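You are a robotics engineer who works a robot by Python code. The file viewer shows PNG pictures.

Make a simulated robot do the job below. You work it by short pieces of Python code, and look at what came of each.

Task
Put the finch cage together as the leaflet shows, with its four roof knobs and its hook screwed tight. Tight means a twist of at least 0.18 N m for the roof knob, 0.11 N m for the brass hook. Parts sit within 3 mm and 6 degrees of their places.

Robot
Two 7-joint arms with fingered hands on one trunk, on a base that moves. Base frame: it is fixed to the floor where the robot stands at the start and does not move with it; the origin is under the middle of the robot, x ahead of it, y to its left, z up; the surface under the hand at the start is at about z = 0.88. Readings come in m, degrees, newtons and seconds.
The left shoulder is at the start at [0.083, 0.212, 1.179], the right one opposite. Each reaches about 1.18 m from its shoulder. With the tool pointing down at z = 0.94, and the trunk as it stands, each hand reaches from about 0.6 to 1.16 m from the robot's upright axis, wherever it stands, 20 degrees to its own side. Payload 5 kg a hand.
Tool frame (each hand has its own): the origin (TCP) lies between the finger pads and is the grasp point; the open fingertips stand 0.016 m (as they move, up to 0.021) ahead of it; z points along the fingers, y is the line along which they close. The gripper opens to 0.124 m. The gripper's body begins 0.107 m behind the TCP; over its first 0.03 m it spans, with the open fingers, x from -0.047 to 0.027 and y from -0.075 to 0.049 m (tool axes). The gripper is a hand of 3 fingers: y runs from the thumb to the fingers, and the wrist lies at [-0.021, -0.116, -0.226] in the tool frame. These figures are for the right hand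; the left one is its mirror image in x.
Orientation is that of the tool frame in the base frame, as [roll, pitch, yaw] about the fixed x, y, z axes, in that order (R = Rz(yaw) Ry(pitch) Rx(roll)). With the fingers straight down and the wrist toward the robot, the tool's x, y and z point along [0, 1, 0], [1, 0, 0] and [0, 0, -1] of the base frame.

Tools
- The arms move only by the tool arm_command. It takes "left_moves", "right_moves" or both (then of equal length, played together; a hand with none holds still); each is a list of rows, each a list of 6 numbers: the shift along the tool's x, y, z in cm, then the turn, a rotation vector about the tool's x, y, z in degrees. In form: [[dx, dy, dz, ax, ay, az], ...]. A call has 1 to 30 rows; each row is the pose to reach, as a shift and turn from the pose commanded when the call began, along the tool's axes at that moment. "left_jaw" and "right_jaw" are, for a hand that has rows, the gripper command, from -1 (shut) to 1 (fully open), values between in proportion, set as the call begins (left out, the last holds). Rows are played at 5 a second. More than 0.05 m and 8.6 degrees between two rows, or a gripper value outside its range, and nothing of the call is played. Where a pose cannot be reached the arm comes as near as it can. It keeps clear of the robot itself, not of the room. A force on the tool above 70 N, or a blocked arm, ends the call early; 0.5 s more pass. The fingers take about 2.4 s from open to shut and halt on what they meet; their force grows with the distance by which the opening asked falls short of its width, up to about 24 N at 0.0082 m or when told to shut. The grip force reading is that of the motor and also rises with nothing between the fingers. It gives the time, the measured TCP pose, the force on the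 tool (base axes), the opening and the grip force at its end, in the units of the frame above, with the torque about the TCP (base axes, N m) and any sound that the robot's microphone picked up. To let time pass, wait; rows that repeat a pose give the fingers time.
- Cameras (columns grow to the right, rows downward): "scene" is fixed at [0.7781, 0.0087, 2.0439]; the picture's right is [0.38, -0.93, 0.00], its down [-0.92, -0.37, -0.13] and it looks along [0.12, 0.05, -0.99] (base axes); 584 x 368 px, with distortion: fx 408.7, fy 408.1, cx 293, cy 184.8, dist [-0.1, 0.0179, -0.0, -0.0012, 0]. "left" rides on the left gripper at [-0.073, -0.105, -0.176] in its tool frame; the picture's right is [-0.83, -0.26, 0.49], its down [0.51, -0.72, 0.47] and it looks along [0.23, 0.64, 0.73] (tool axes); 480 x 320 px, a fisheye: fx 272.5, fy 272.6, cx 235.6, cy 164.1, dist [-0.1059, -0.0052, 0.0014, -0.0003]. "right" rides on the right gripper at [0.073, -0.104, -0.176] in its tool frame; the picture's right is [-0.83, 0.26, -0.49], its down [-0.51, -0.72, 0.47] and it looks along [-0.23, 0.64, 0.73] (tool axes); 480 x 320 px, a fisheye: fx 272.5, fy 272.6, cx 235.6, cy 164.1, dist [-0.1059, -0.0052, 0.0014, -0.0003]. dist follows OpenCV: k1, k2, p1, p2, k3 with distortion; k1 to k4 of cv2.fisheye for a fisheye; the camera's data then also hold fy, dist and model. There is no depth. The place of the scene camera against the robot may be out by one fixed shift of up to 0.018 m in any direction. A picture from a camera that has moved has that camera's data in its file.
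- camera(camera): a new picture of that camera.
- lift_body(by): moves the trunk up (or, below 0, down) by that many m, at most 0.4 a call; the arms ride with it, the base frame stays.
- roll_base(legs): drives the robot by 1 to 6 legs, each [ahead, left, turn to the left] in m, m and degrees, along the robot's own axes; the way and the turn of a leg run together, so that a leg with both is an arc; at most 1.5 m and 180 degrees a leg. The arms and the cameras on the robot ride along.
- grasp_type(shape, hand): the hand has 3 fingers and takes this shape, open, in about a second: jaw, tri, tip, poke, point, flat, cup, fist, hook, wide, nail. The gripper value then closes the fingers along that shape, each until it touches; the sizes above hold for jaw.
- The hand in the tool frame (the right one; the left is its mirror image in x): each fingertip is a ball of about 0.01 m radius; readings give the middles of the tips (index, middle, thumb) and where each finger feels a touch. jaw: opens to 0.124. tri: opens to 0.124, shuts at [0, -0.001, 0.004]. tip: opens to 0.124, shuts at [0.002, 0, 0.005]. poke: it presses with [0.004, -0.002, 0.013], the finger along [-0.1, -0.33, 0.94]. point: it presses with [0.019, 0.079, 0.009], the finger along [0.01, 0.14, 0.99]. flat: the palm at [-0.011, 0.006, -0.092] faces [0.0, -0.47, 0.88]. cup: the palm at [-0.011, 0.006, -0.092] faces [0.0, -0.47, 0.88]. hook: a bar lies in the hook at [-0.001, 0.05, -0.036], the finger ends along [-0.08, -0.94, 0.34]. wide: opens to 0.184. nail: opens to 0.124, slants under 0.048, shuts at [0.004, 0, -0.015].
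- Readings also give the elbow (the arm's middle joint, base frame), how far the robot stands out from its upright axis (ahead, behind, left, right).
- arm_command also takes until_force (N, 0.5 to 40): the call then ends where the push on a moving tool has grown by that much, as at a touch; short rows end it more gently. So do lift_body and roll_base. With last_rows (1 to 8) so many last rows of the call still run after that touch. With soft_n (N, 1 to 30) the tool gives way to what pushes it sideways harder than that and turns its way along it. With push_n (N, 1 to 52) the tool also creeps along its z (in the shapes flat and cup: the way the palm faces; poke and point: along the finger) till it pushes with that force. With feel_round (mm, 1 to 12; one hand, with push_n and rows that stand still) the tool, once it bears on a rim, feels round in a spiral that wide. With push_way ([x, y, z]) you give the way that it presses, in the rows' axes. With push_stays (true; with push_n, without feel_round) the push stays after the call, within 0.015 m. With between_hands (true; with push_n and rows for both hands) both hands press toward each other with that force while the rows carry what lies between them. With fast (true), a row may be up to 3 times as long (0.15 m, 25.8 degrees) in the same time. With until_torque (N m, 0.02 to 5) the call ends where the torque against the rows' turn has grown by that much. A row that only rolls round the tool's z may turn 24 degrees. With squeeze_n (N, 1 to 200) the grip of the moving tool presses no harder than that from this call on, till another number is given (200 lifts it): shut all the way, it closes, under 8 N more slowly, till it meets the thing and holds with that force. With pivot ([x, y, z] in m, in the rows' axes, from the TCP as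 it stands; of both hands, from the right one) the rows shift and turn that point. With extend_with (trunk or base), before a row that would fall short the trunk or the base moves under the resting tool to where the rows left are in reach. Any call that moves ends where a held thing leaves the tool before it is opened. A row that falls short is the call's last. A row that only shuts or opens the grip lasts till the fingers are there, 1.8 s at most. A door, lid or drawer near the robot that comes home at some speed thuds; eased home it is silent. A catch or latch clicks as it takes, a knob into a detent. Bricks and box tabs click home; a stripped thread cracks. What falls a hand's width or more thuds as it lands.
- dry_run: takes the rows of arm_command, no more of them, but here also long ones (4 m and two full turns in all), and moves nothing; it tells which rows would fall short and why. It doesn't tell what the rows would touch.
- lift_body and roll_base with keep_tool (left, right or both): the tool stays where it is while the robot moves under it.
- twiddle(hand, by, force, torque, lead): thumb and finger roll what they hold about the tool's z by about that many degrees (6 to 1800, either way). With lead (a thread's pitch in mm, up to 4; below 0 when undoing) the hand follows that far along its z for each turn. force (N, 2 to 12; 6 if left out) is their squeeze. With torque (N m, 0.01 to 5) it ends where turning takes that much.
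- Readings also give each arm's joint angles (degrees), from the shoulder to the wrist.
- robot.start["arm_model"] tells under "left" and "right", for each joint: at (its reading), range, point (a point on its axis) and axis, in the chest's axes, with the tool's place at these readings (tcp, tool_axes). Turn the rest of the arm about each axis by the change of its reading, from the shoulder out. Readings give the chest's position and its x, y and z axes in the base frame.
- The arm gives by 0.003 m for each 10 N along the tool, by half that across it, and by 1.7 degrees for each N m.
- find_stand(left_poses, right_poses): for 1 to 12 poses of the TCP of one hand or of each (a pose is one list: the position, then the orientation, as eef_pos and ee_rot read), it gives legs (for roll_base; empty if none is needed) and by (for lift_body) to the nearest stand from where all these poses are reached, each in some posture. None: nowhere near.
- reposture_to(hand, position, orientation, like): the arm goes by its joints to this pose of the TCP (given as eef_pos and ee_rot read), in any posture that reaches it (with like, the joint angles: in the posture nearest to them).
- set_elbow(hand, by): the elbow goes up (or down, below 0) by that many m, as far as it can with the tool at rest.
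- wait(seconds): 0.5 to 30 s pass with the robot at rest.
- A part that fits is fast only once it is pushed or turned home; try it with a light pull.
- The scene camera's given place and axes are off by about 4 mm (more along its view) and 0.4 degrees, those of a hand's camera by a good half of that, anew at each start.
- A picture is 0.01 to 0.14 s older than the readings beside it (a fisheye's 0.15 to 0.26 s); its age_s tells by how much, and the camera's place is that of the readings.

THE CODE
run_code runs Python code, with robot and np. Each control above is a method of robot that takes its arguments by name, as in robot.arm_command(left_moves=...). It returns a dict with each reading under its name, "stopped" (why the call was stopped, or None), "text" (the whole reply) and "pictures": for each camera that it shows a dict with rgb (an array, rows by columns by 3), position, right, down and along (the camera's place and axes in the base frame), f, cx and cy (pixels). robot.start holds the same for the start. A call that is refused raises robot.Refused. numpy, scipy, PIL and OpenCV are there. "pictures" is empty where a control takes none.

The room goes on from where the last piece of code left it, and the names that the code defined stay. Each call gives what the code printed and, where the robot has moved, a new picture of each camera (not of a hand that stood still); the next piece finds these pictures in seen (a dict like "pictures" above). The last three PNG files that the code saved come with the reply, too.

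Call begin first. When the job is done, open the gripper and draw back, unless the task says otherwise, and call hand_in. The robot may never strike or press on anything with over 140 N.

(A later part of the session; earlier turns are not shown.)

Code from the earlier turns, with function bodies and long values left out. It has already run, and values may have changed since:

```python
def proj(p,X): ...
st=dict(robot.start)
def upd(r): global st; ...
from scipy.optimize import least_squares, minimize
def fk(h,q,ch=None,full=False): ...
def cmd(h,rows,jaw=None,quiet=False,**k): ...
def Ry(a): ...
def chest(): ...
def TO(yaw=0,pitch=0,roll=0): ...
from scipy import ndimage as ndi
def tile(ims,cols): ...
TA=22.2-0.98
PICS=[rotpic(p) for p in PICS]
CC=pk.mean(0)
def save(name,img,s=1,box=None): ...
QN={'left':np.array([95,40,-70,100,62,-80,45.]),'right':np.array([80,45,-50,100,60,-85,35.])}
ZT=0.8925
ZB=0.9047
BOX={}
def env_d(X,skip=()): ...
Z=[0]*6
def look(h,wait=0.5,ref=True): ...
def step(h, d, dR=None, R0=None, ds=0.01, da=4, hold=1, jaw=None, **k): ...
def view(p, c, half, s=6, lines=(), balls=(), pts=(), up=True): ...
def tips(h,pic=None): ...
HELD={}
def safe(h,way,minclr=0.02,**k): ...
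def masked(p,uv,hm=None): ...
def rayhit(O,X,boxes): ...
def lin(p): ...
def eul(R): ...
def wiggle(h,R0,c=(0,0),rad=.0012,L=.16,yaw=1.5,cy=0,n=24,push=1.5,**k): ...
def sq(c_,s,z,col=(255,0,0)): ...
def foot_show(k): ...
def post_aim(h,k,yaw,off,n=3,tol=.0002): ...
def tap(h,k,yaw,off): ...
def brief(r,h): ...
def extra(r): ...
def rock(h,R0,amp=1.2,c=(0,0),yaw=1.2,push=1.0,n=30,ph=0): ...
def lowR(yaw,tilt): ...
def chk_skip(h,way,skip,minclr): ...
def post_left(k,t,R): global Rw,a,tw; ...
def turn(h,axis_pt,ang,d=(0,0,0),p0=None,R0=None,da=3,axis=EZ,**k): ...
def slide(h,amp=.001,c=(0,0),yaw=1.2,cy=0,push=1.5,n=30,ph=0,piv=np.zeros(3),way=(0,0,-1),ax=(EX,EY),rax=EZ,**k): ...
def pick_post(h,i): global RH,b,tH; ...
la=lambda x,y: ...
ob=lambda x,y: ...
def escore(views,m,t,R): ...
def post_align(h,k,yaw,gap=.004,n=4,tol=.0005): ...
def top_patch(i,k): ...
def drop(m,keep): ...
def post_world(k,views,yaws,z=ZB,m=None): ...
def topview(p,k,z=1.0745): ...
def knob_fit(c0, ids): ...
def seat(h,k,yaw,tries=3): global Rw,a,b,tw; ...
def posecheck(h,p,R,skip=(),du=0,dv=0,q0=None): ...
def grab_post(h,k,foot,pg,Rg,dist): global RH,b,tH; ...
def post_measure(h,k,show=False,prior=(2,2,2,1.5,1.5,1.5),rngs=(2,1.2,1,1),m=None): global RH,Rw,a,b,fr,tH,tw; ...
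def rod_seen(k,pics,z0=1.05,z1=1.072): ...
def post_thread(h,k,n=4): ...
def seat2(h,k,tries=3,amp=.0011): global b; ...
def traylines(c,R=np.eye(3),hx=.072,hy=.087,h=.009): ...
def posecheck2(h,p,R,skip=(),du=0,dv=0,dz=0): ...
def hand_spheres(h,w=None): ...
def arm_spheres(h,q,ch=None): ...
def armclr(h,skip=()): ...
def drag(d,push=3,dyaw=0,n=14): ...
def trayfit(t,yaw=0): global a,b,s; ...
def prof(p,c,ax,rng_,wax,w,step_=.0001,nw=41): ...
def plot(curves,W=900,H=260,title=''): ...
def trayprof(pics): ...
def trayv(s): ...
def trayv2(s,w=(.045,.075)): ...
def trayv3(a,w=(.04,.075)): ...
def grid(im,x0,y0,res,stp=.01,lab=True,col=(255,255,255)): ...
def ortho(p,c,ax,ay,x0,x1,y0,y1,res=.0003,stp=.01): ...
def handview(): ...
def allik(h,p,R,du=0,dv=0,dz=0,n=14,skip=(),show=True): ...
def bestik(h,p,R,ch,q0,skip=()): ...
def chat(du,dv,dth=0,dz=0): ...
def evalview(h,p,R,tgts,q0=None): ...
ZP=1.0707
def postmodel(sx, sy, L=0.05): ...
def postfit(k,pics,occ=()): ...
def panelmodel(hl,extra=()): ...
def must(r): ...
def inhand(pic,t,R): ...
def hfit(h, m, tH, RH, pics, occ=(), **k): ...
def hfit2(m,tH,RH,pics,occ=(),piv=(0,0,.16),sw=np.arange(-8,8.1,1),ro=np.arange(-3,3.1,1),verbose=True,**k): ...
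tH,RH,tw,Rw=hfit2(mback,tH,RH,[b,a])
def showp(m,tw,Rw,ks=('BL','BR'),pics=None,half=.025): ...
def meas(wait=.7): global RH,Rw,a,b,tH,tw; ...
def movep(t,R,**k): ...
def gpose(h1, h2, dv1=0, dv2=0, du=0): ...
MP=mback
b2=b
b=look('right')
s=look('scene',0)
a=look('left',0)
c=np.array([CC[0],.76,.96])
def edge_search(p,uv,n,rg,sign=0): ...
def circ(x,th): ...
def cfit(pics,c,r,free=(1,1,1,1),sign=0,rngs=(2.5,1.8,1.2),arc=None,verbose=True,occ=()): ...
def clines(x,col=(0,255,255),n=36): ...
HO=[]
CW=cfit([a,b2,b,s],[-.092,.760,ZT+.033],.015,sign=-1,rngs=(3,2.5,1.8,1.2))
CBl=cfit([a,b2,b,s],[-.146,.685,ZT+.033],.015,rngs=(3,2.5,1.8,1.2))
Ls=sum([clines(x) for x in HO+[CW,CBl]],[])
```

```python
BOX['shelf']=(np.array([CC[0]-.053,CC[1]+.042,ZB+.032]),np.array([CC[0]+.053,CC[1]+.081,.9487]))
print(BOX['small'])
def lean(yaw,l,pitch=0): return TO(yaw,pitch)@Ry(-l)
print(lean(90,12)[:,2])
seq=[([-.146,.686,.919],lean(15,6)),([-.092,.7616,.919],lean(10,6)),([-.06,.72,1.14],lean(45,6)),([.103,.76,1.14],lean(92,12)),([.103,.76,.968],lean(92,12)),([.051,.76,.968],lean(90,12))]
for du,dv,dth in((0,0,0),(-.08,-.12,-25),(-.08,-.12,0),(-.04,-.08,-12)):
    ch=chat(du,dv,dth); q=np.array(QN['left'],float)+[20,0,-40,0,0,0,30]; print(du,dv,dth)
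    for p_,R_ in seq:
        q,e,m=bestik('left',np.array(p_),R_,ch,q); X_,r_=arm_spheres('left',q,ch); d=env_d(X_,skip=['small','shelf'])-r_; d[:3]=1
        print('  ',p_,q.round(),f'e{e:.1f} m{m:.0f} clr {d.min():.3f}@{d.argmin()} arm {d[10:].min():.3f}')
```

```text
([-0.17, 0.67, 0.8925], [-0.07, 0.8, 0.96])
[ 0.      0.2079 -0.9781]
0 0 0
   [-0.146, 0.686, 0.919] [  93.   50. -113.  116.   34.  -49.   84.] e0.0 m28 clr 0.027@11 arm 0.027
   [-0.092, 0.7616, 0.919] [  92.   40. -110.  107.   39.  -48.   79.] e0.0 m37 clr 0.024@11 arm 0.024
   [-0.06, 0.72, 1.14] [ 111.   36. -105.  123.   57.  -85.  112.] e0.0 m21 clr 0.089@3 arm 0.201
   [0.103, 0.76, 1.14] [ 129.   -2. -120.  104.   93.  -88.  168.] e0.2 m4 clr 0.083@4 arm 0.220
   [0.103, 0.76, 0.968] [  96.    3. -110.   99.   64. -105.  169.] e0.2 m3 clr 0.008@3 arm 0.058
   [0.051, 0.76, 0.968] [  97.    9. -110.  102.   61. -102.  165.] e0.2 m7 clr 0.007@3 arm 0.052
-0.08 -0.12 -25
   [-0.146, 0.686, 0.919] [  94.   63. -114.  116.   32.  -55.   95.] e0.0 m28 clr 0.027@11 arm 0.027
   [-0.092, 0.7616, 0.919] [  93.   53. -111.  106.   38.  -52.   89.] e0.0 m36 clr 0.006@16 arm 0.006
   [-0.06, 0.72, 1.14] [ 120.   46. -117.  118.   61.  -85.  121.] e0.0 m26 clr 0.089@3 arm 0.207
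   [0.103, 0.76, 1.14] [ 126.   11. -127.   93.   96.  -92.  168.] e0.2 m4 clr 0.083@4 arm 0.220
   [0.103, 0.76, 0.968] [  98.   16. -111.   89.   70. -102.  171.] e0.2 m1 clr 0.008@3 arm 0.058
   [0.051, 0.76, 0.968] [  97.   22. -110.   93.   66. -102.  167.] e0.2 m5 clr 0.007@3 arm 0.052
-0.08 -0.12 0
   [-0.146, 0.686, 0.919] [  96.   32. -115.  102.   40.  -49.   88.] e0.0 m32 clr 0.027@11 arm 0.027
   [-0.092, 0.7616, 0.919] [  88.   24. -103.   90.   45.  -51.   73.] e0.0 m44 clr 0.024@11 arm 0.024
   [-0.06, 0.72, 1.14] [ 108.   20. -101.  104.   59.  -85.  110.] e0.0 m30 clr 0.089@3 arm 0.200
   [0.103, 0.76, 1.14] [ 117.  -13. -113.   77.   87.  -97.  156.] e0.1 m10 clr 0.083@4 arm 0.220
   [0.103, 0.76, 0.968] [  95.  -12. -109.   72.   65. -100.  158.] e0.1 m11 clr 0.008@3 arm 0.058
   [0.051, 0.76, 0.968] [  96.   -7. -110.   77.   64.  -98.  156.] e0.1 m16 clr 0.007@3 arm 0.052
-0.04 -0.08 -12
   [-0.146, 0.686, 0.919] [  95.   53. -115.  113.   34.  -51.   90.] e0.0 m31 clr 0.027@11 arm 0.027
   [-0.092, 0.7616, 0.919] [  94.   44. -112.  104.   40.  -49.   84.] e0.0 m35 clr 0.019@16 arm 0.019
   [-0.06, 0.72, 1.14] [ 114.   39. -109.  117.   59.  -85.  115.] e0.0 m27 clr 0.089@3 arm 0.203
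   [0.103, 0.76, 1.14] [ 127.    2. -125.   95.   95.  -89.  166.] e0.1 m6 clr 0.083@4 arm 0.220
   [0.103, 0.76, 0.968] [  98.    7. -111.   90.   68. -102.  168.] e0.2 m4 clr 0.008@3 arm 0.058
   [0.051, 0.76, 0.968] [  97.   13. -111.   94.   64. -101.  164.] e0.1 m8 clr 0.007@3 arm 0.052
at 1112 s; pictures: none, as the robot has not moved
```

```python
for du,dv,dth in((0,-.12,0),(.08,-.12,0),(0,-.18,0),(-.08,-.18,0),(0,-.12,15),(.08,-.12,15),(.08,-.18,10)):
    ch=chat(du,dv,dth); q=np.array(QN['left'],float)+[20,0,-40,0,0,0,30]; o=[]
    for p_,R_ in seq:
        q,e,m=bestik('left',np.array(p_),R_,ch,q); X_,r_=arm_spheres('left',q,ch); d=env_d(X_,skip=['small','shelf'])-r_
        o.append(f'e{e:.0f} m{m:.0f} a{d[12:].min():.2f}|')
    print(du,dv,dth,*o,q.round())
```

```text
0 -0.12 0 e0 m33 a0.07| e0 m41 a0.05| e0 m30 a0.20| e0 m17 a0.24| e0 m16 a0.07| e0 m18 a0.08| [  98.    1. -112.   81.   64.  -94.  154.]
0.08 -0.12 0 e0 m33 a0.08| e0 m39 a0.07| e0 m31 a0.20| e0 m21 a0.24| e0 m18 a0.07| e0 m22 a0.08| [  99.    8. -113.   83.   62.  -91.  150.]
0 -0.18 0 e0 m30 a0.08| e0 m42 a0.06| e0 m30 a0.20| e0 m14 a0.23| e0 m14 a0.06| e0 m19 a0.08| [  96.   -4. -110.   68.   62.  -92.  146.]
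-0.08 -0.18 0 e0 m32 a0.06| e0 m41 a0.04| e0 m30 a0.20| e0 m7 a0.22| e0 m6 a0.06| e0 m12 a0.07| [  94.  -11. -108.   63.   61.  -96.  147.]
0 -0.12 15 e0 m42 a0.08| e0 m35 a0.07| e0 m30 a0.20| e0 m4 a0.22| e0 m4 a0.05| e0 m9 a0.07| [  91.  -14. -105.   71.   54.  -96.  143.]
0.08 -0.12 15 e0 m37 a0.10| e0 m38 a0.08| e0 m30 a0.21| e0 m11 a0.22| e0 m11 a0.05| e0 m15 a0.07| [  92.   -8. -105.   73.   53.  -93.  140.]
0.08 -0.18 10 e0 m31 a0.10| e0 m36 a0.08| e0 m35 a0.21| e0 m11 a0.21| e0 m10 a0.05| e0 m15 a0.07| [  90.   -8. -101.   62.   50.  -92.  133.]
at 1112 s; pictures: none, as the robot has not moved
```

```python
def heading(): return st['robot x, y, heading'][2]-TA+90
def drive(u,v,hd=None,keep='both'):
    c=chest()[0]; h0=heading(); d=np.array([u,v])-c[:2]; ca,sa=np.cos(np.radians(h0)),np.sin(np.radians(h0))
    legs=[[float(d@[ca,sa]),float(d@[-sa,ca]),0.]]
    if hd is not None and abs(hd-h0)>1: legs.append([0.,0.,float(hd-h0)])
    k={'keep_tool':keep} if keep else {}
    r=upd(robot.roll_base(legs=legs,**k)); print('drive',r['stopped'],chest()[0],round(heading(),1),st['left_joint angles'],st['right_joint angles'],armclr('left'),armclr('right')); return r
must(safe('left',[(np.array([-.12,.86,1.2]),TO(-45,5)),(np.array([-.12,.74,1.2]),TO(0))],minclr=.03))
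must(safe('right',[(np.array([.33,.74,1.2]),TO(35,4))],minclr=.03))
drive(.31,.06)
must(safe('left',[(np.array([-.135,.70,1.03]),lean(10,6))],minclr=.02,jaw=-.2))
a=look('left'); b=look('right',0); print(a.get('nlm'))
save('a.png',a['rgb'],3)
```

```text
t=1115.1 stop=None l p=[-0.1206  0.7399  1.2016] ypr=[-0.02 -0.1  -0.  ] F=[ 0.2 -0.2  0.1] T=[-0.    0.02  0.01] w=0.0285 g=0.0 
   clr plan (np.float64(0.076), 15) now (np.float64(0.124), 0) q [122.2, 46.0, -109.7, 115.9, 73.5, -54.6, 52.6]
t=1116.8 stop=None r p=[0.3297 0.74   1.2002] ypr=[34.89  3.8  -0.2 ] F=[-0.1 -0.4  0.3] T=[-0.03  0.   -0.01] w=0.0337 g=0.1 
   clr plan (np.float64(0.114), 0) now (np.float64(0.153), 1) q [141.3, 92.3, -121.7, 142.6, 68.6, -67.1, 45.5]
drive None [0.3116 0.056  1.3736] 115.2 [116.1, 38.8, -108.2, 92.2, 83.5, -49.9, 33.6] [133.0, 73.0, -121.9, 125.0, 68.1, -55.8, 49.9] (np.float64(0.148), 3) (np.float64(0.172), 3)
t=1122.6 stop=None l p=[-0.1348  0.7003  1.0292] ypr=[ 9.79  0.1  -5.9 ] F=[0.  0.1 0.1] T=[ 0.01 -0.01  0.01] w=0.0473 g=0.0 
   clr plan (np.float64(0.053), 1) now (np.float64(0.053), 1) q [104.7, 43.1, -112.6, 97.3, 64.1, -40.7, 55.9]
3
at 1123 s; pictures: scene, right, left, a.png
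```

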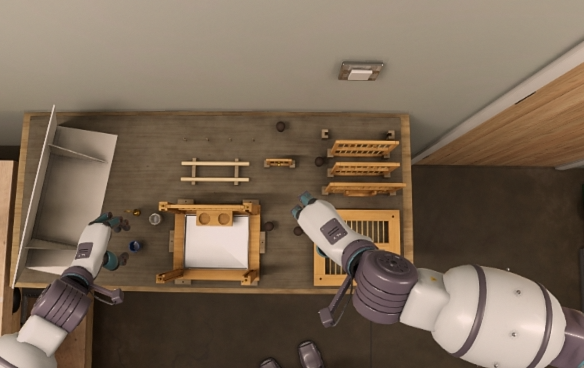

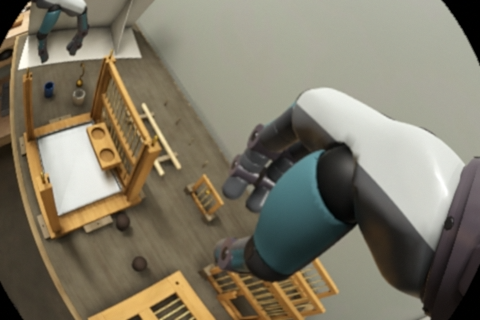

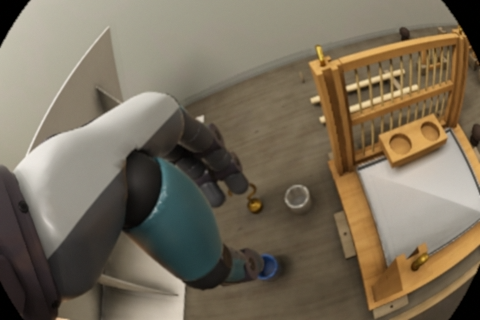

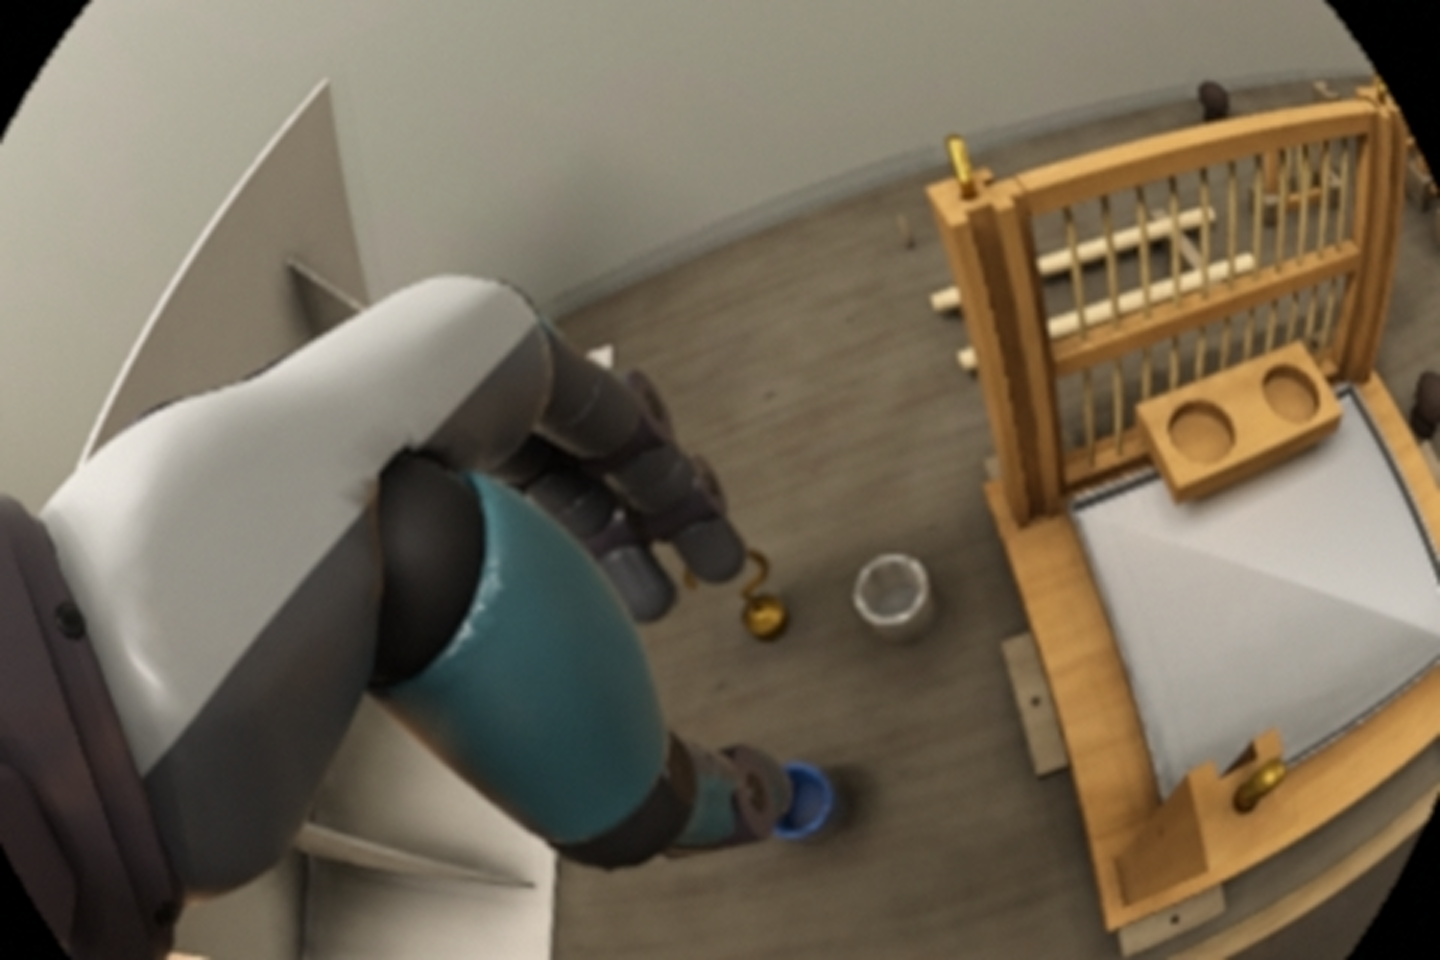

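```python
ch_=np.array([-.148,.78,ZT+.035])
ims=[]
for p in (a,PICS[431],PICS[424],PICS[408],b,PICS[428],PICS[343],s):
    D=np.linalg.norm(p['position']-ch_); ims.append(view(p,ch_,.055,D*p['f']/272*0+ 480/(.11/D*p['f']),[(ch_-[0,0,.035],ch_+[0,0,.035],(255,0,255))]))
save('v.png',tile(ims,4))
```

```text
at 1123 s; pictures: v.png
```

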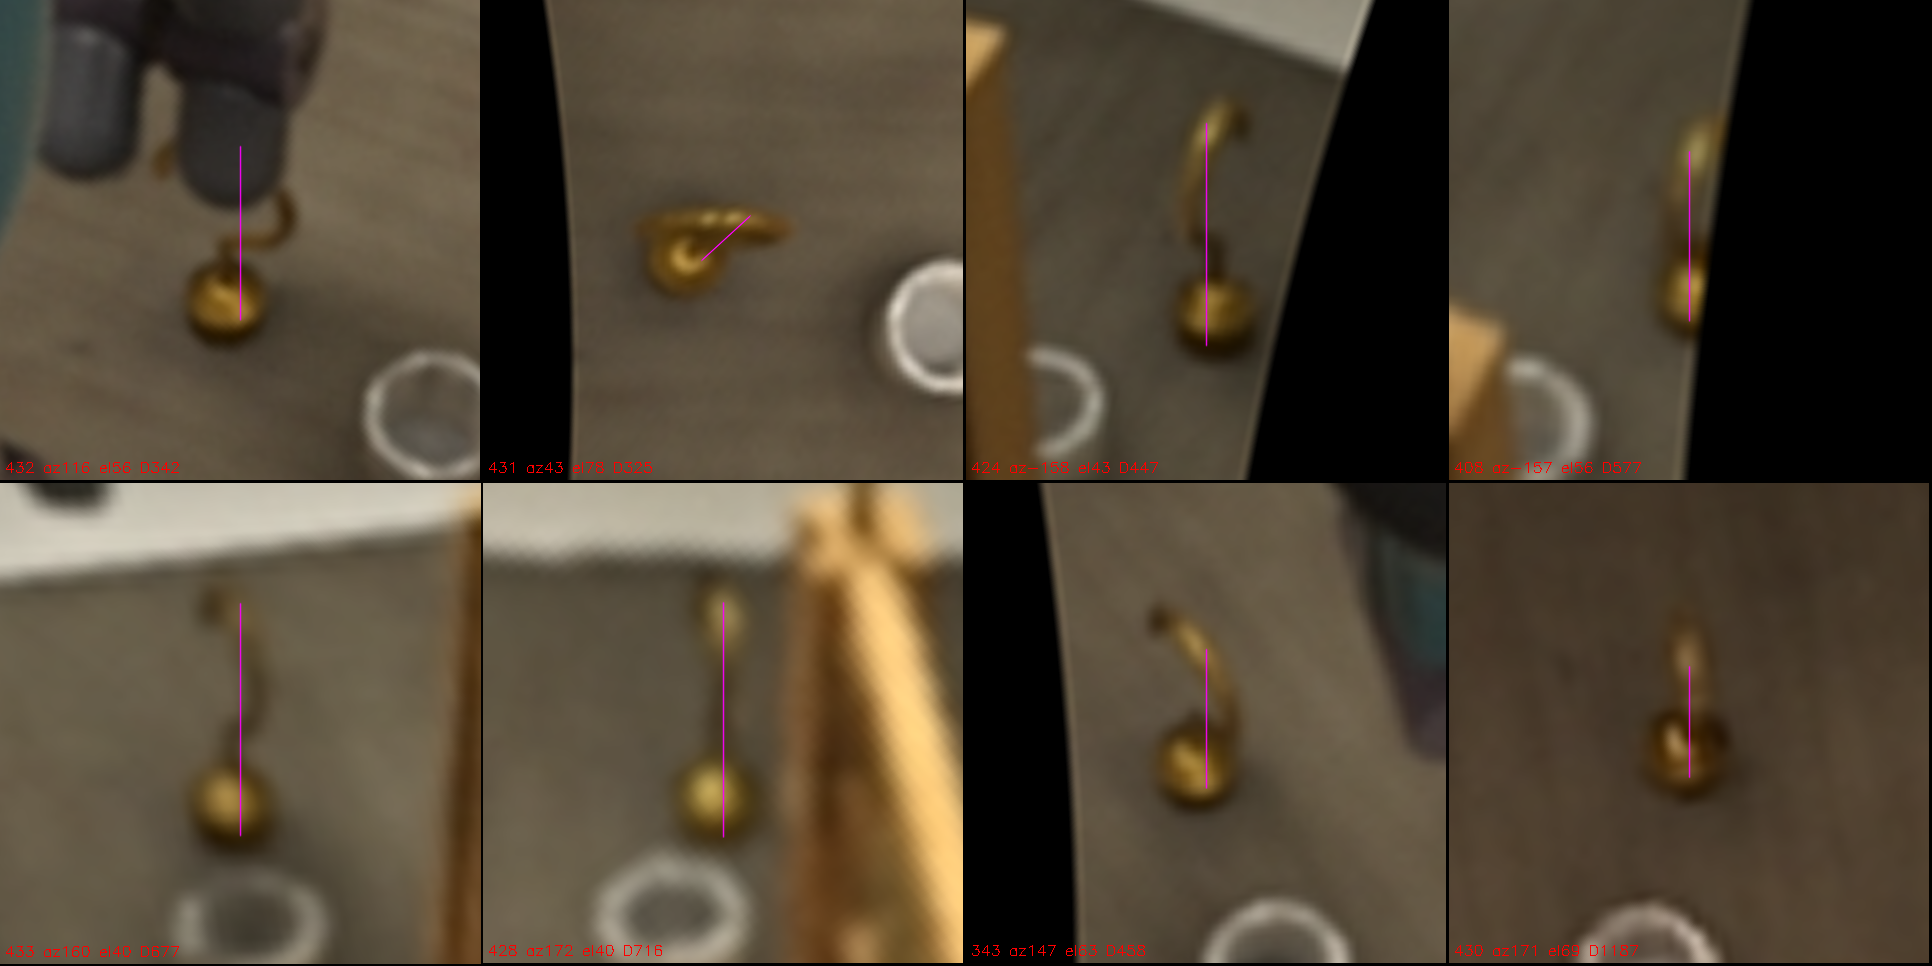

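```python
BOX.pop('small'); HK=np.array([-.151,.7785,ZT])
BOX['hook']=(HK+[-.02,-.009,0],HK+[.02,.009,.073]); BOX['white']=(np.array([-.108,.745,ZT]),np.array([-.076,.778,ZT+.031]))
must(safe('left',[(np.array([-.146,.683,.965]),lean(3,6))],minclr=.012,jaw=-.26))
a2=look('left'); print(a2.get('nlm'),st['left_fingertips'],armclr('left'))
CBl=cfit([a2,a,PICS[431]],[-.146,.6857,.9225],.0155,rngs=(2,1.5,1.2))
CW=cfit([a2,a,PICS[431]],[-.092,.7616,.9225],.0155,sign=-1,rngs=(2,1.5,1.2))
Ls=clines(CBl)+clines(CW)+clines(np.r_[CBl[:2],ZT,.014],(255,0,255))+clines(np.r_[CW[:2],ZT,.014],(255,0,255))
save('v.png',tile([view(p,x[:3]-[0,0,.012],.035,8,Ls,tips('left',a2) if p is a2 else ()) for x in(CBl,CW) for p in(a2,a,PICS[431])],3))
```

```text
t=1124.3 stop=None l p=[-0.1452  0.6825  0.9653] ypr=[ 3.07 -0.1  -5.9 ] F=[-0.5  0.9  0.3] T=[0.01 0.02 0.  ] w=0.0453 g=0.1 
   clr plan (np.float64(0.031), 3) now (np.float64(0.031), 3) q [100.3, 44.0, -114.7, 94.6, 66.0, -32.9, 46.2]
2 [[-0.0125, 0.0334, 0.004], [0.0129, 0.0326, 0.0051], [0.0006, -0.0338, 0.0038]] (np.float64(0.031), 3)
cfit [-0.1454  0.6857  0.9198  0.0142] n [17, 24, 36] med 0.26
cfit [-0.0919  0.7617  0.9211  0.0156] n [48, 48, 48] med 0.2
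at 1125 s; pictures: scene, left, v.png
```

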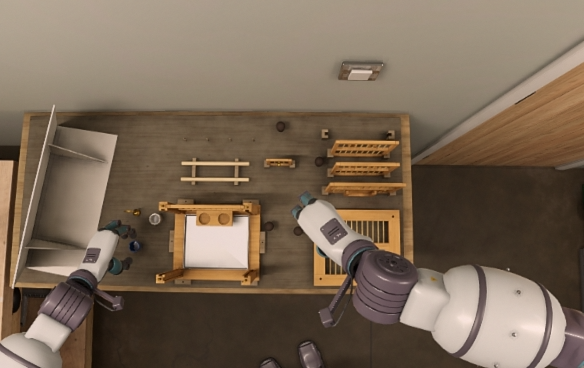

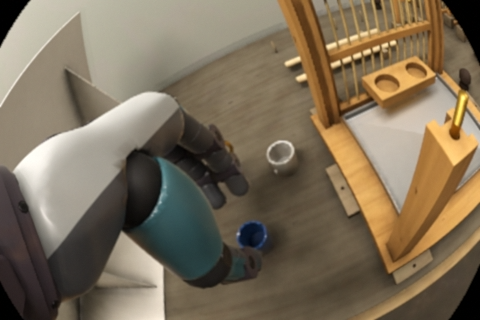

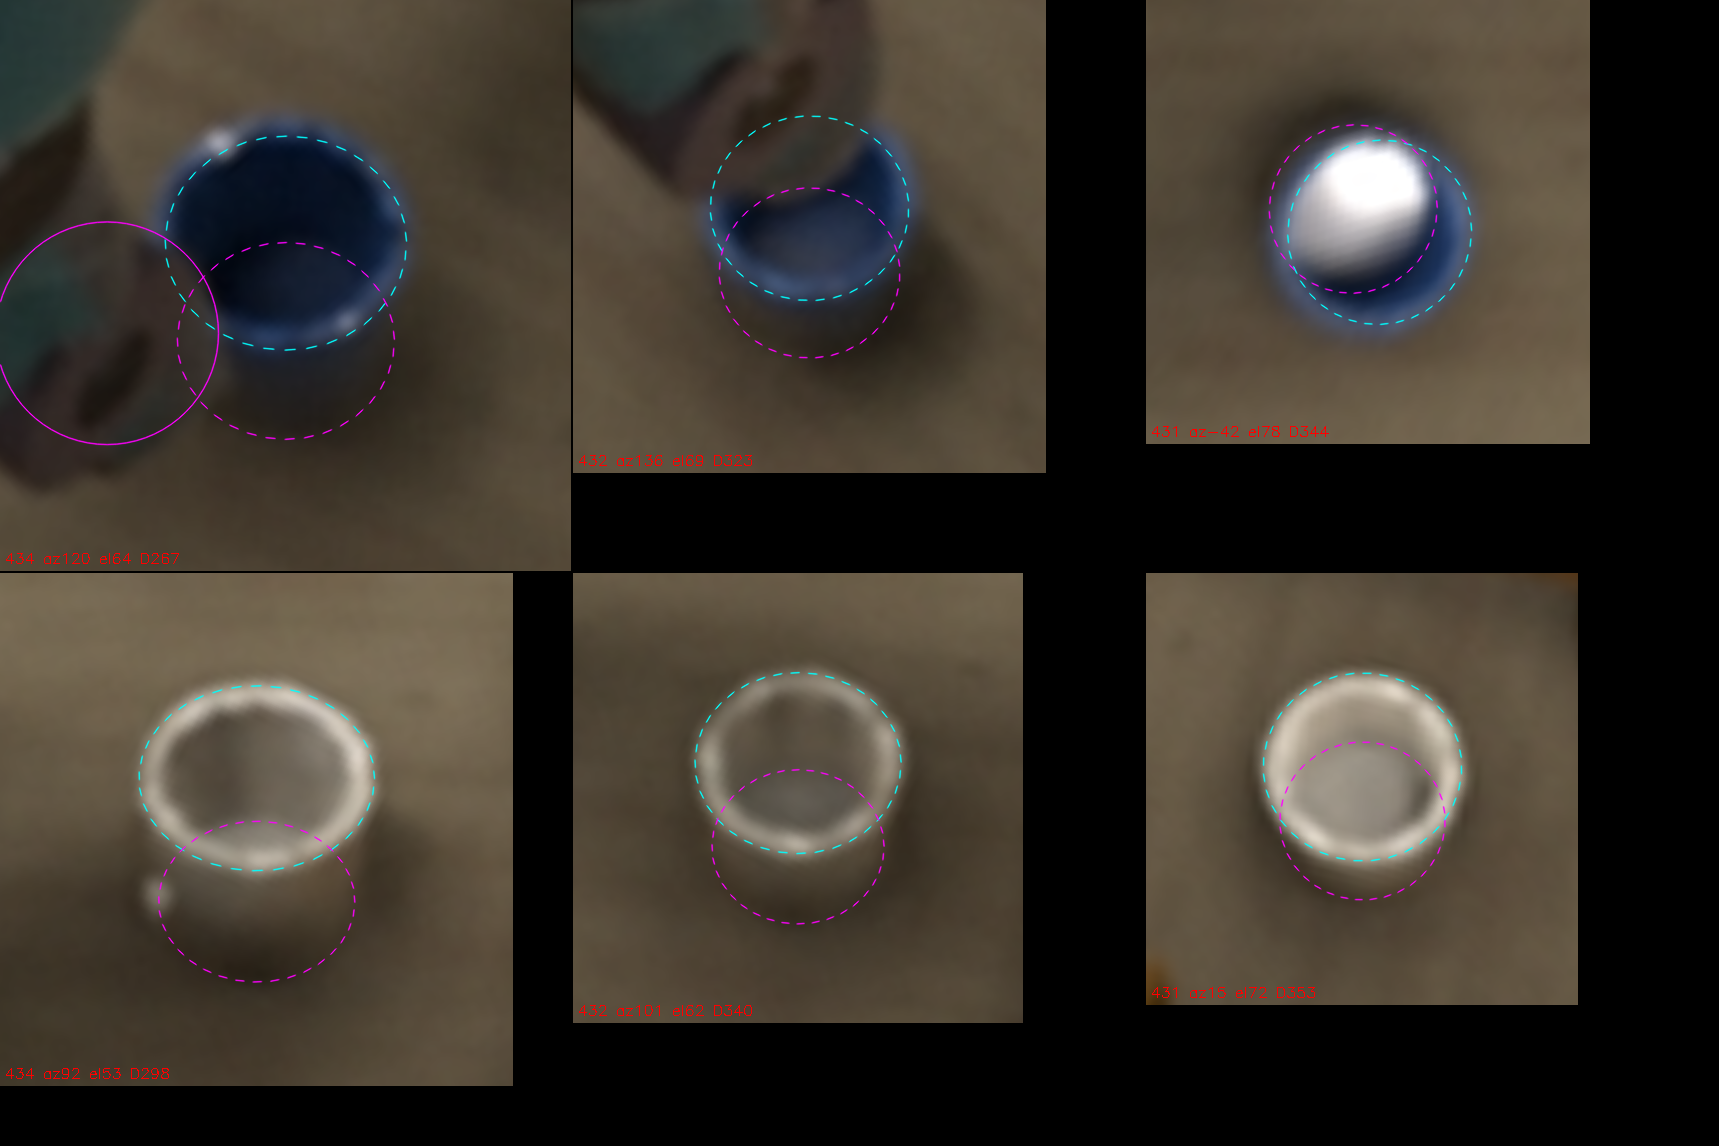

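```python
Rg=lean(3,6); cup=np.array([-.1462,.686,.913])
must(step('left',cup-Rg@[0,0,.0045]+[0,0,.012]-a2['p'],Rg@a2['R'].T,a2['R'],ds=.005,until_force=1.5))
a=look('left'); must(step('left',cup-Rg@[0,0,.0045]-a['p'],Rg@a['R'].T,a['R'],ds=.003,until_force=1.5))
a=look('left'); print(a['p']); v0=view(a,cup,.04,7,clines(np.r_[cup[:2],.921,.0157]),tips('left',a))
r=cmd('left',[Z]*8,jaw=-1,squeeze_n=6); print(st['left_fingertips'])
a=look('left',0); v1=view(a,cup,.04,7,clines(np.r_[cup[:2],.921,.0157]),tips('left',a))
save('v.png',tile([v0,v1],2))
```

```text
t=1126.9 stop=None l p=[-0.1459  0.687   0.9301] ypr=[ 3.07 -0.1  -5.9 ] F=[-0.  -0.3 -0.8] T=[0.   0.03 0.02] w=0.0453 g=0.0 
t=1128.6 stop=None l p=[-0.1459  0.6862  0.9182] ypr=[ 3.07 -0.1  -6.  ] F=[ 0.  -0.2  0.6] T=[-0.02  0.01 -0.01] w=0.0453 g=0.1 
[-0.1454  0.6865  0.9181]
t=1131.9 stop=None l p=[-0.1459  0.6861  0.918 ] ypr=[ 3.17 -0.1  -6.  ] F=[-0.6 -0.2  0. ] T=[ 0.   -0.04  0.02] w=0.0204 g=6.0 left_mean force: [0.08, -0.14, 0.08] | left_touch: [[-0.0076, 0.0121, 0.0054], [0.0071, 0.0143, 0.0053], [0.0016, -0.0143, 0.0039]] | right_mean force: [-0.08, -0.07, 0.21]
[[-0.0131, 0.0181, 0.0054], [0.0123, 0.0212, 0.0064], [0.0001, -0.0237, 0.0039]]
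at 1132 s; pictures: scene, left, v.png
```

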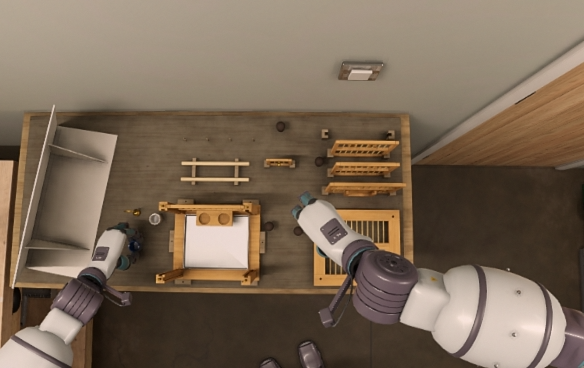

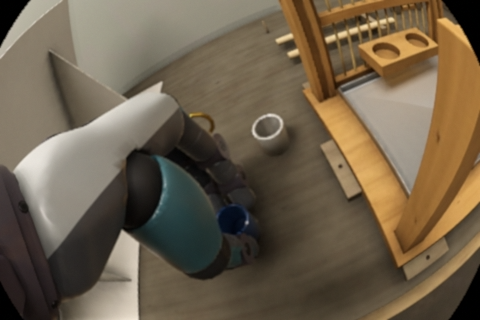

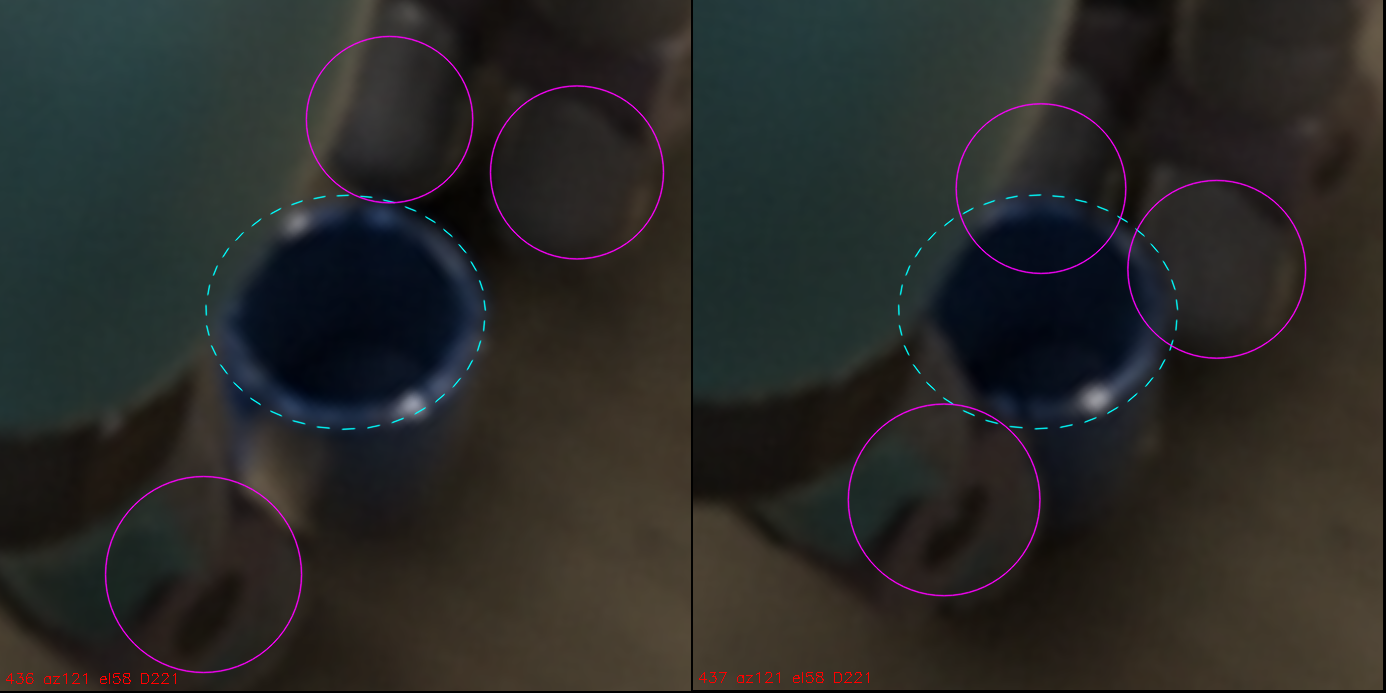

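```python
def with_other(h,q,fn):
    sv=st[h+'_joint angles']; st[h+'_joint angles']=list(q)
    try: return fn()
    finally: st[h+'_joint angles']=sv
cupH=a['R'].T@(np.r_[cup[:2],ZT]-a['p']); cupR=a['R'].T; print(cupH)
q,e,m=bestik('left',np.array([.103,.76,.968]),lean(92,12),chest(),np.array([99,8,-113,83,62,-91,150.])); print(q.round(),e,m); qLp=q
print(np.round(fk('left',q,None,True)[2],3))
tg=[np.r_[HO[1][:3]],np.r_[HO[0][:3]]]
for p_,R_ in (([.29,.70,1.0],TO(25,45)),([.27,.66,1.0],TO(10,50)),([.25,.62,1.0],TO(0,50)),([.33,.74,1.0],TO(45,45)),([.25,.60,1.0],TO(-10,55,0)),([.28,.68,1.02],TO(20,60))):
    with_other('left',qLp,lambda:evalview('right',p_,R_,tg))
```

```text
[ 0.0032 -0.0003  0.0258]
[  98.    3. -113.   81.   64.  -94.  154.] 0.03975051564457664 18.04045952259554
[[ 0.188  0.019  1.371]
 [ 0.112 -0.016  1.371]
 [ 0.044  0.11   1.369]
 [-0.083  0.422  1.353]
 [-0.     0.529  1.3  ]
 [ 0.221  0.696  1.184]
 [ 0.188  0.704  1.141]]
right [0.29 0.7  1.  ] [25. 45.  0.] [  90.   65. -127.  131.  -36.  -75.  118.] e0 clr 0.048@5 px[108. 157.] az127 el16 d0.355 px[ 87. 137.] az133 el15 d0.387
right [0.27 0.66 1.  ] [10. 50.  0.] [  86.   50. -129.  133.  -30. -108.  119.] e0 clr 0.055@5 px[100. 164.] az112 el14 d0.349 px[ 73. 144.] az120 el13 d0.371
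right [0.25 0.62 1.  ] [-0. 50.  0.] [  52.   47.  -92.  132.  -43. -113.   96.] e0 clr 0.037@5 px[102. 163.] az102 el13 d0.361 px[ 74. 143.] az110 el13 d0.375
right [0.33 0.74 1.  ] [45. 45.  0.] [  87.   79. -119.  122.  -59.  -38.  134.] e0 clr 0.046@2 px[115. 152.] az146 el15 d0.393 px[103. 137.] az150 el13 d0.436
right [0.25 0.6  1.  ] [-10.  55.   0.] [  33.   38.  -72.  128.  -61. -113.   81.] e0 clr 0.038@3 px[ 80. 161.] az96 el10 d0.358 px[ 52. 141.] az105 el10 d0.367
right [0.28 0.68 1.02] [20. 60. -0.] [  84.   58. -129.  130.  -49.  -96.  120.] e0 clr 0.049@3 px[ 90. 197.] az121 el11 d0.354 px[ 67. 177.] az127 el10 d0.382
at 1132 s; pictures: none, as the robot has not moved
```

```python
for p_,R_ in (([.29,.76,1.0],TO(35,25)),([.28,.75,.99],TO(40,20)),([.28,.77,1.0],TO(45,25))):
    with_other('left',qLp,lambda:evalview('right',p_,R_,tg))
must(safe('right',[(np.array([.29,.76,1.12]),TO(42,22)),(np.array([.285,.76,1.0]),TO(42,22))],minclr=.025))
b=look('right'); print(b.get('nlm'))
HO2=[cfit([b,a2,a,PICS[432],PICS[431]],x[:3],x[3],sign=1,rngs=(2,1.5,1.2)) for x in HO]
save('v.png',view(b,c,(.1,.07),6,clines(HO2[0])+clines(HO2[1])))
```

```text
right [0.29 0.76 1.  ] [35. 25. -0.] [ 100.   70. -121.  124.   -3.  -43.   98.] e0 clr 0.039@6 px[113. 126.] az140 el30 d0.332 px[ 99. 103.] az146 el26 d0.369
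right [0.28 0.75 0.99] [40. 20.  0.] [ 101.   69. -121.  122.    6.  -37.   89.] e0 clr 0.034@6 px[141. 117.] az141 el30 d0.333 px[127.  94.] az146 el27 d0.370
right [0.28 0.77 1.  ] [45. 25.  0.] [  96.   71. -116.  119.   -1.  -29.   90.] e0 clr 0.04@6 px[130. 132.] az146 el29 d0.337 px[119. 109.] az151 el26 d0.376
t=1134.2 stop=None r p=[0.2858 0.7601 1.0013] ypr=[42.1  21.9   0.22] F=[ 0.4  0.4 -0.4] T=[ 0.02 -0.02  0.03] w=0.0337 g=0.0 left_touch: [[-0.0079, 0.0118, 0.0053], [0.0077, 0.0134, 0.0055], [0.0016, -0.0145, 0.0045]]
   clr plan (np.float64(0.046), 2) now (np.float64(0.05), 2) q [99.9, 70.9, -119.0, 121.3, 5.0, -33.1, 87.1]
3
cfit [0.0513 0.7631 0.9486 0.0152] n [48, 48, 48, 48, 48] med 0.1
cfit [0.1033 0.7632 0.9486 0.0151] n [48, 48, 48, 48, 48] med 0.1
at 1135 s; pictures: scene, right, v.png
```

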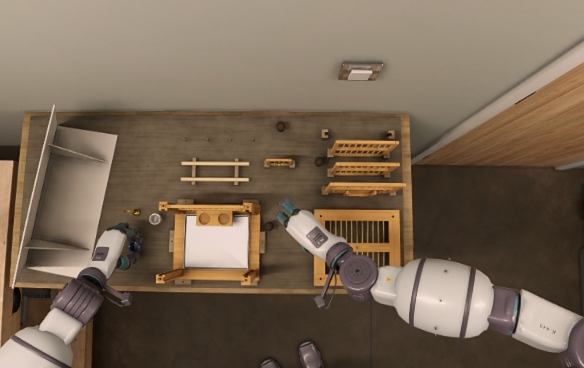

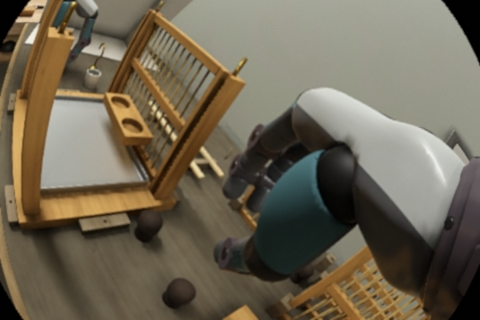

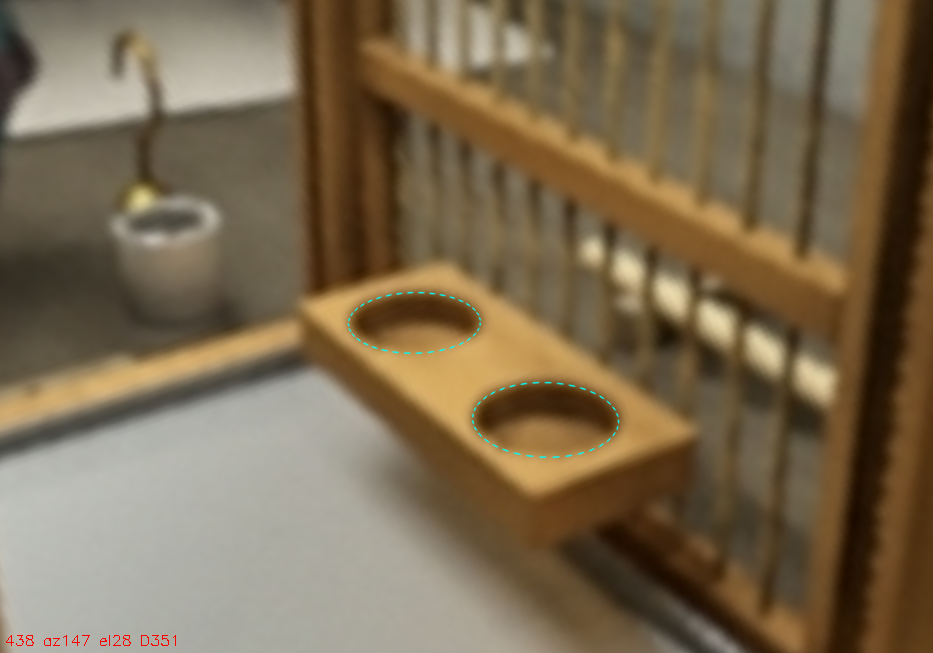

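```python
HO=HO2
HELD['left']=(np.array([[0.002,0,.012]]),np.array([.02]))
must(step('left',[0,-.003,.05],ds=.01,quiet=True))
Rp=lean(96,12)
must(safe('left',[(np.array([-.13,.68,1.15]),lean(10,6)),(np.array([-.03,.70,1.15]),lean(45,8))],minclr=.02,ds=.025,quiet=True))
r=upd(robot.set_elbow(hand='left',by=.02))
must(safe('left',[(np.array([.10,.72,1.15]),Rp),(np.array([.103,.735,1.0]),Rp)],minclr=.012,ds=.02,da=5))
a=look('left'); b=look('right',0); print(a.get('nlm'),b.get('nlm'))
def cupl(t,R,col=(255,0,255)):
    th=np.linspace(0,2*np.pi,37); L=[]
    for z,r_ in((0,.0143),(.0285,.0157)):
        X=np.stack([r_*np.cos(th),r_*np.sin(th),0*th+z],1)@R.T+t; L+=[(X[i],X[i]+(X[i+1]-X[i])*.4,col) for i in range(36)]
    return L
def cupshow(k):
    t,R=a['p']+a['R']@cupH,a['R']@cupR; print('cup bottom rel hole',((t-HO[k][:3])*1000).round(1),'axis',R[:,2].round(3))
    Ls=cupl(t,R)+clines(HO[k]); c_=(t+HO[k][:3])/2+[0,0,.01]
    save('v.png',tile([view(a,c_,.05,7,Ls),view(b,c_,.05,10,Ls)],2)); return t,R
cupshow(1)
```

```text
t=1144.9 stop=None l p=[0.1036 0.7334 1.0011] ypr=[ 96.3   0.1 -11.8] F=[ 0.5 -0.4 -0.6] T=[ 0.03 -0.   -0.01] w=0.021 g=6.1 left_touch: [[-0.0078, 0.012, 0.0048], [0.0076, 0.0146, 0.0053], [0.001, -0.0145, 0.0045]]
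   clr plan (np.float64(0.025), 0) now (np.float64(0.026), 0) q [102.4, 3.5, -113.6, 86.0, 69.8, -96.5, 159.7]
1 4
cup bottom rel hole [ -0.3 -27.   26. ] axis [ 0.014 -0.101  0.995]
at 1145 s; pictures: scene, left, v.png
```

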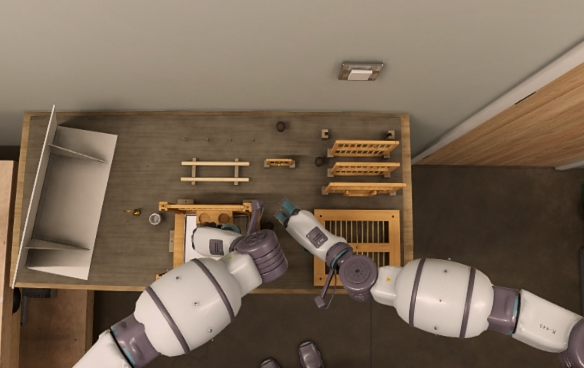

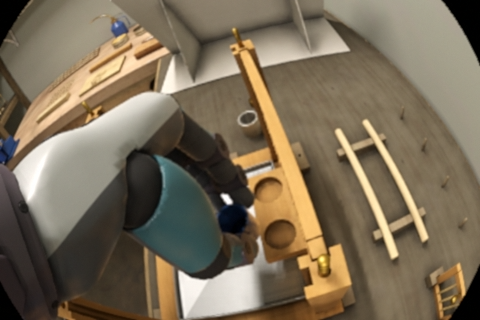

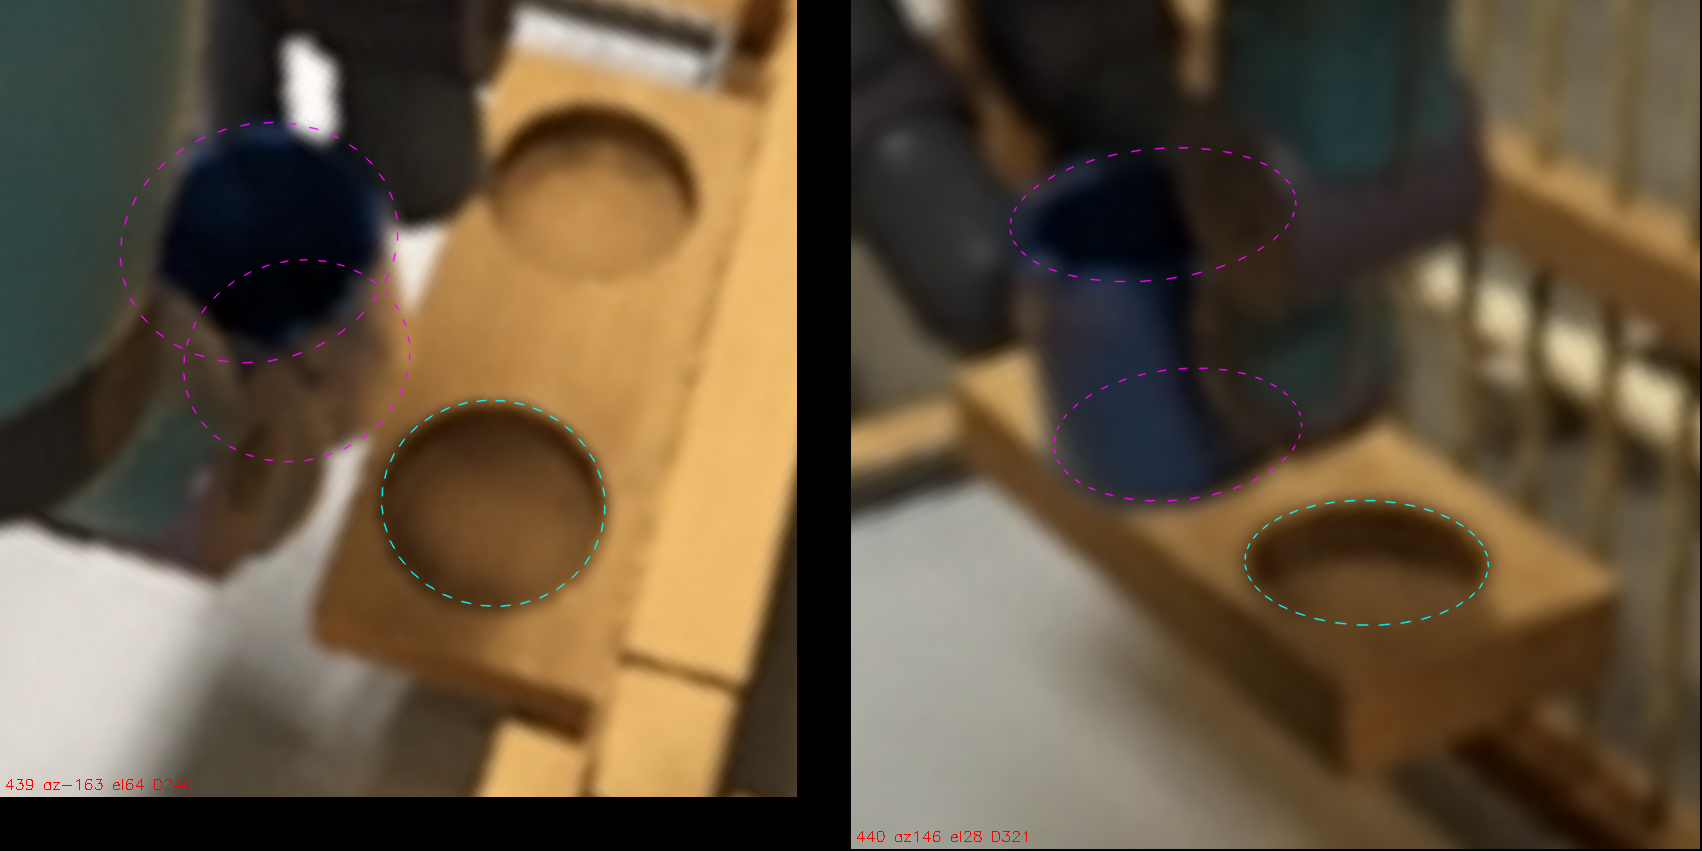

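```python
def cupto(k,off,**kw):
    t=a['p']+a['R']@cupH
    return step('left',HO[k][:3]+off-t,Rp@a['R'].T,a['R'],**kw)
cupH=cupH+a['R'].T@[0,-.0003,-.0008]
must(cupto(1,[0,-.008,.008],ds=.004,until_force=1.5,quiet=True)); a=look('left')
must(cupto(1,[0,0,.004],ds=.002,until_force=1.5)); a=look('left'); b=look('right',0); print(a.get('nlm'),b.get('nlm'))
cupshow(1)
```

```text
t=1149.1 stop=None l p=[0.104  0.7622 0.9801] ypr=[ 95.8   0.1 -12.2] F=[-0.6 -0.3 -0.3] T=[ 0.   -0.04  0.02] w=0.0211 g=6.1 left_touch: [[-0.0073, 0.0123, 0.0053], [0.0081, 0.0142, 0.0048], [0.0011, -0.0132, 0.0032]]
2 4
cup bottom rel hole [0.2 0.5 4.4] axis [ 0.014 -0.107  0.994]
at 1150 s; pictures: scene, left, v.png
```

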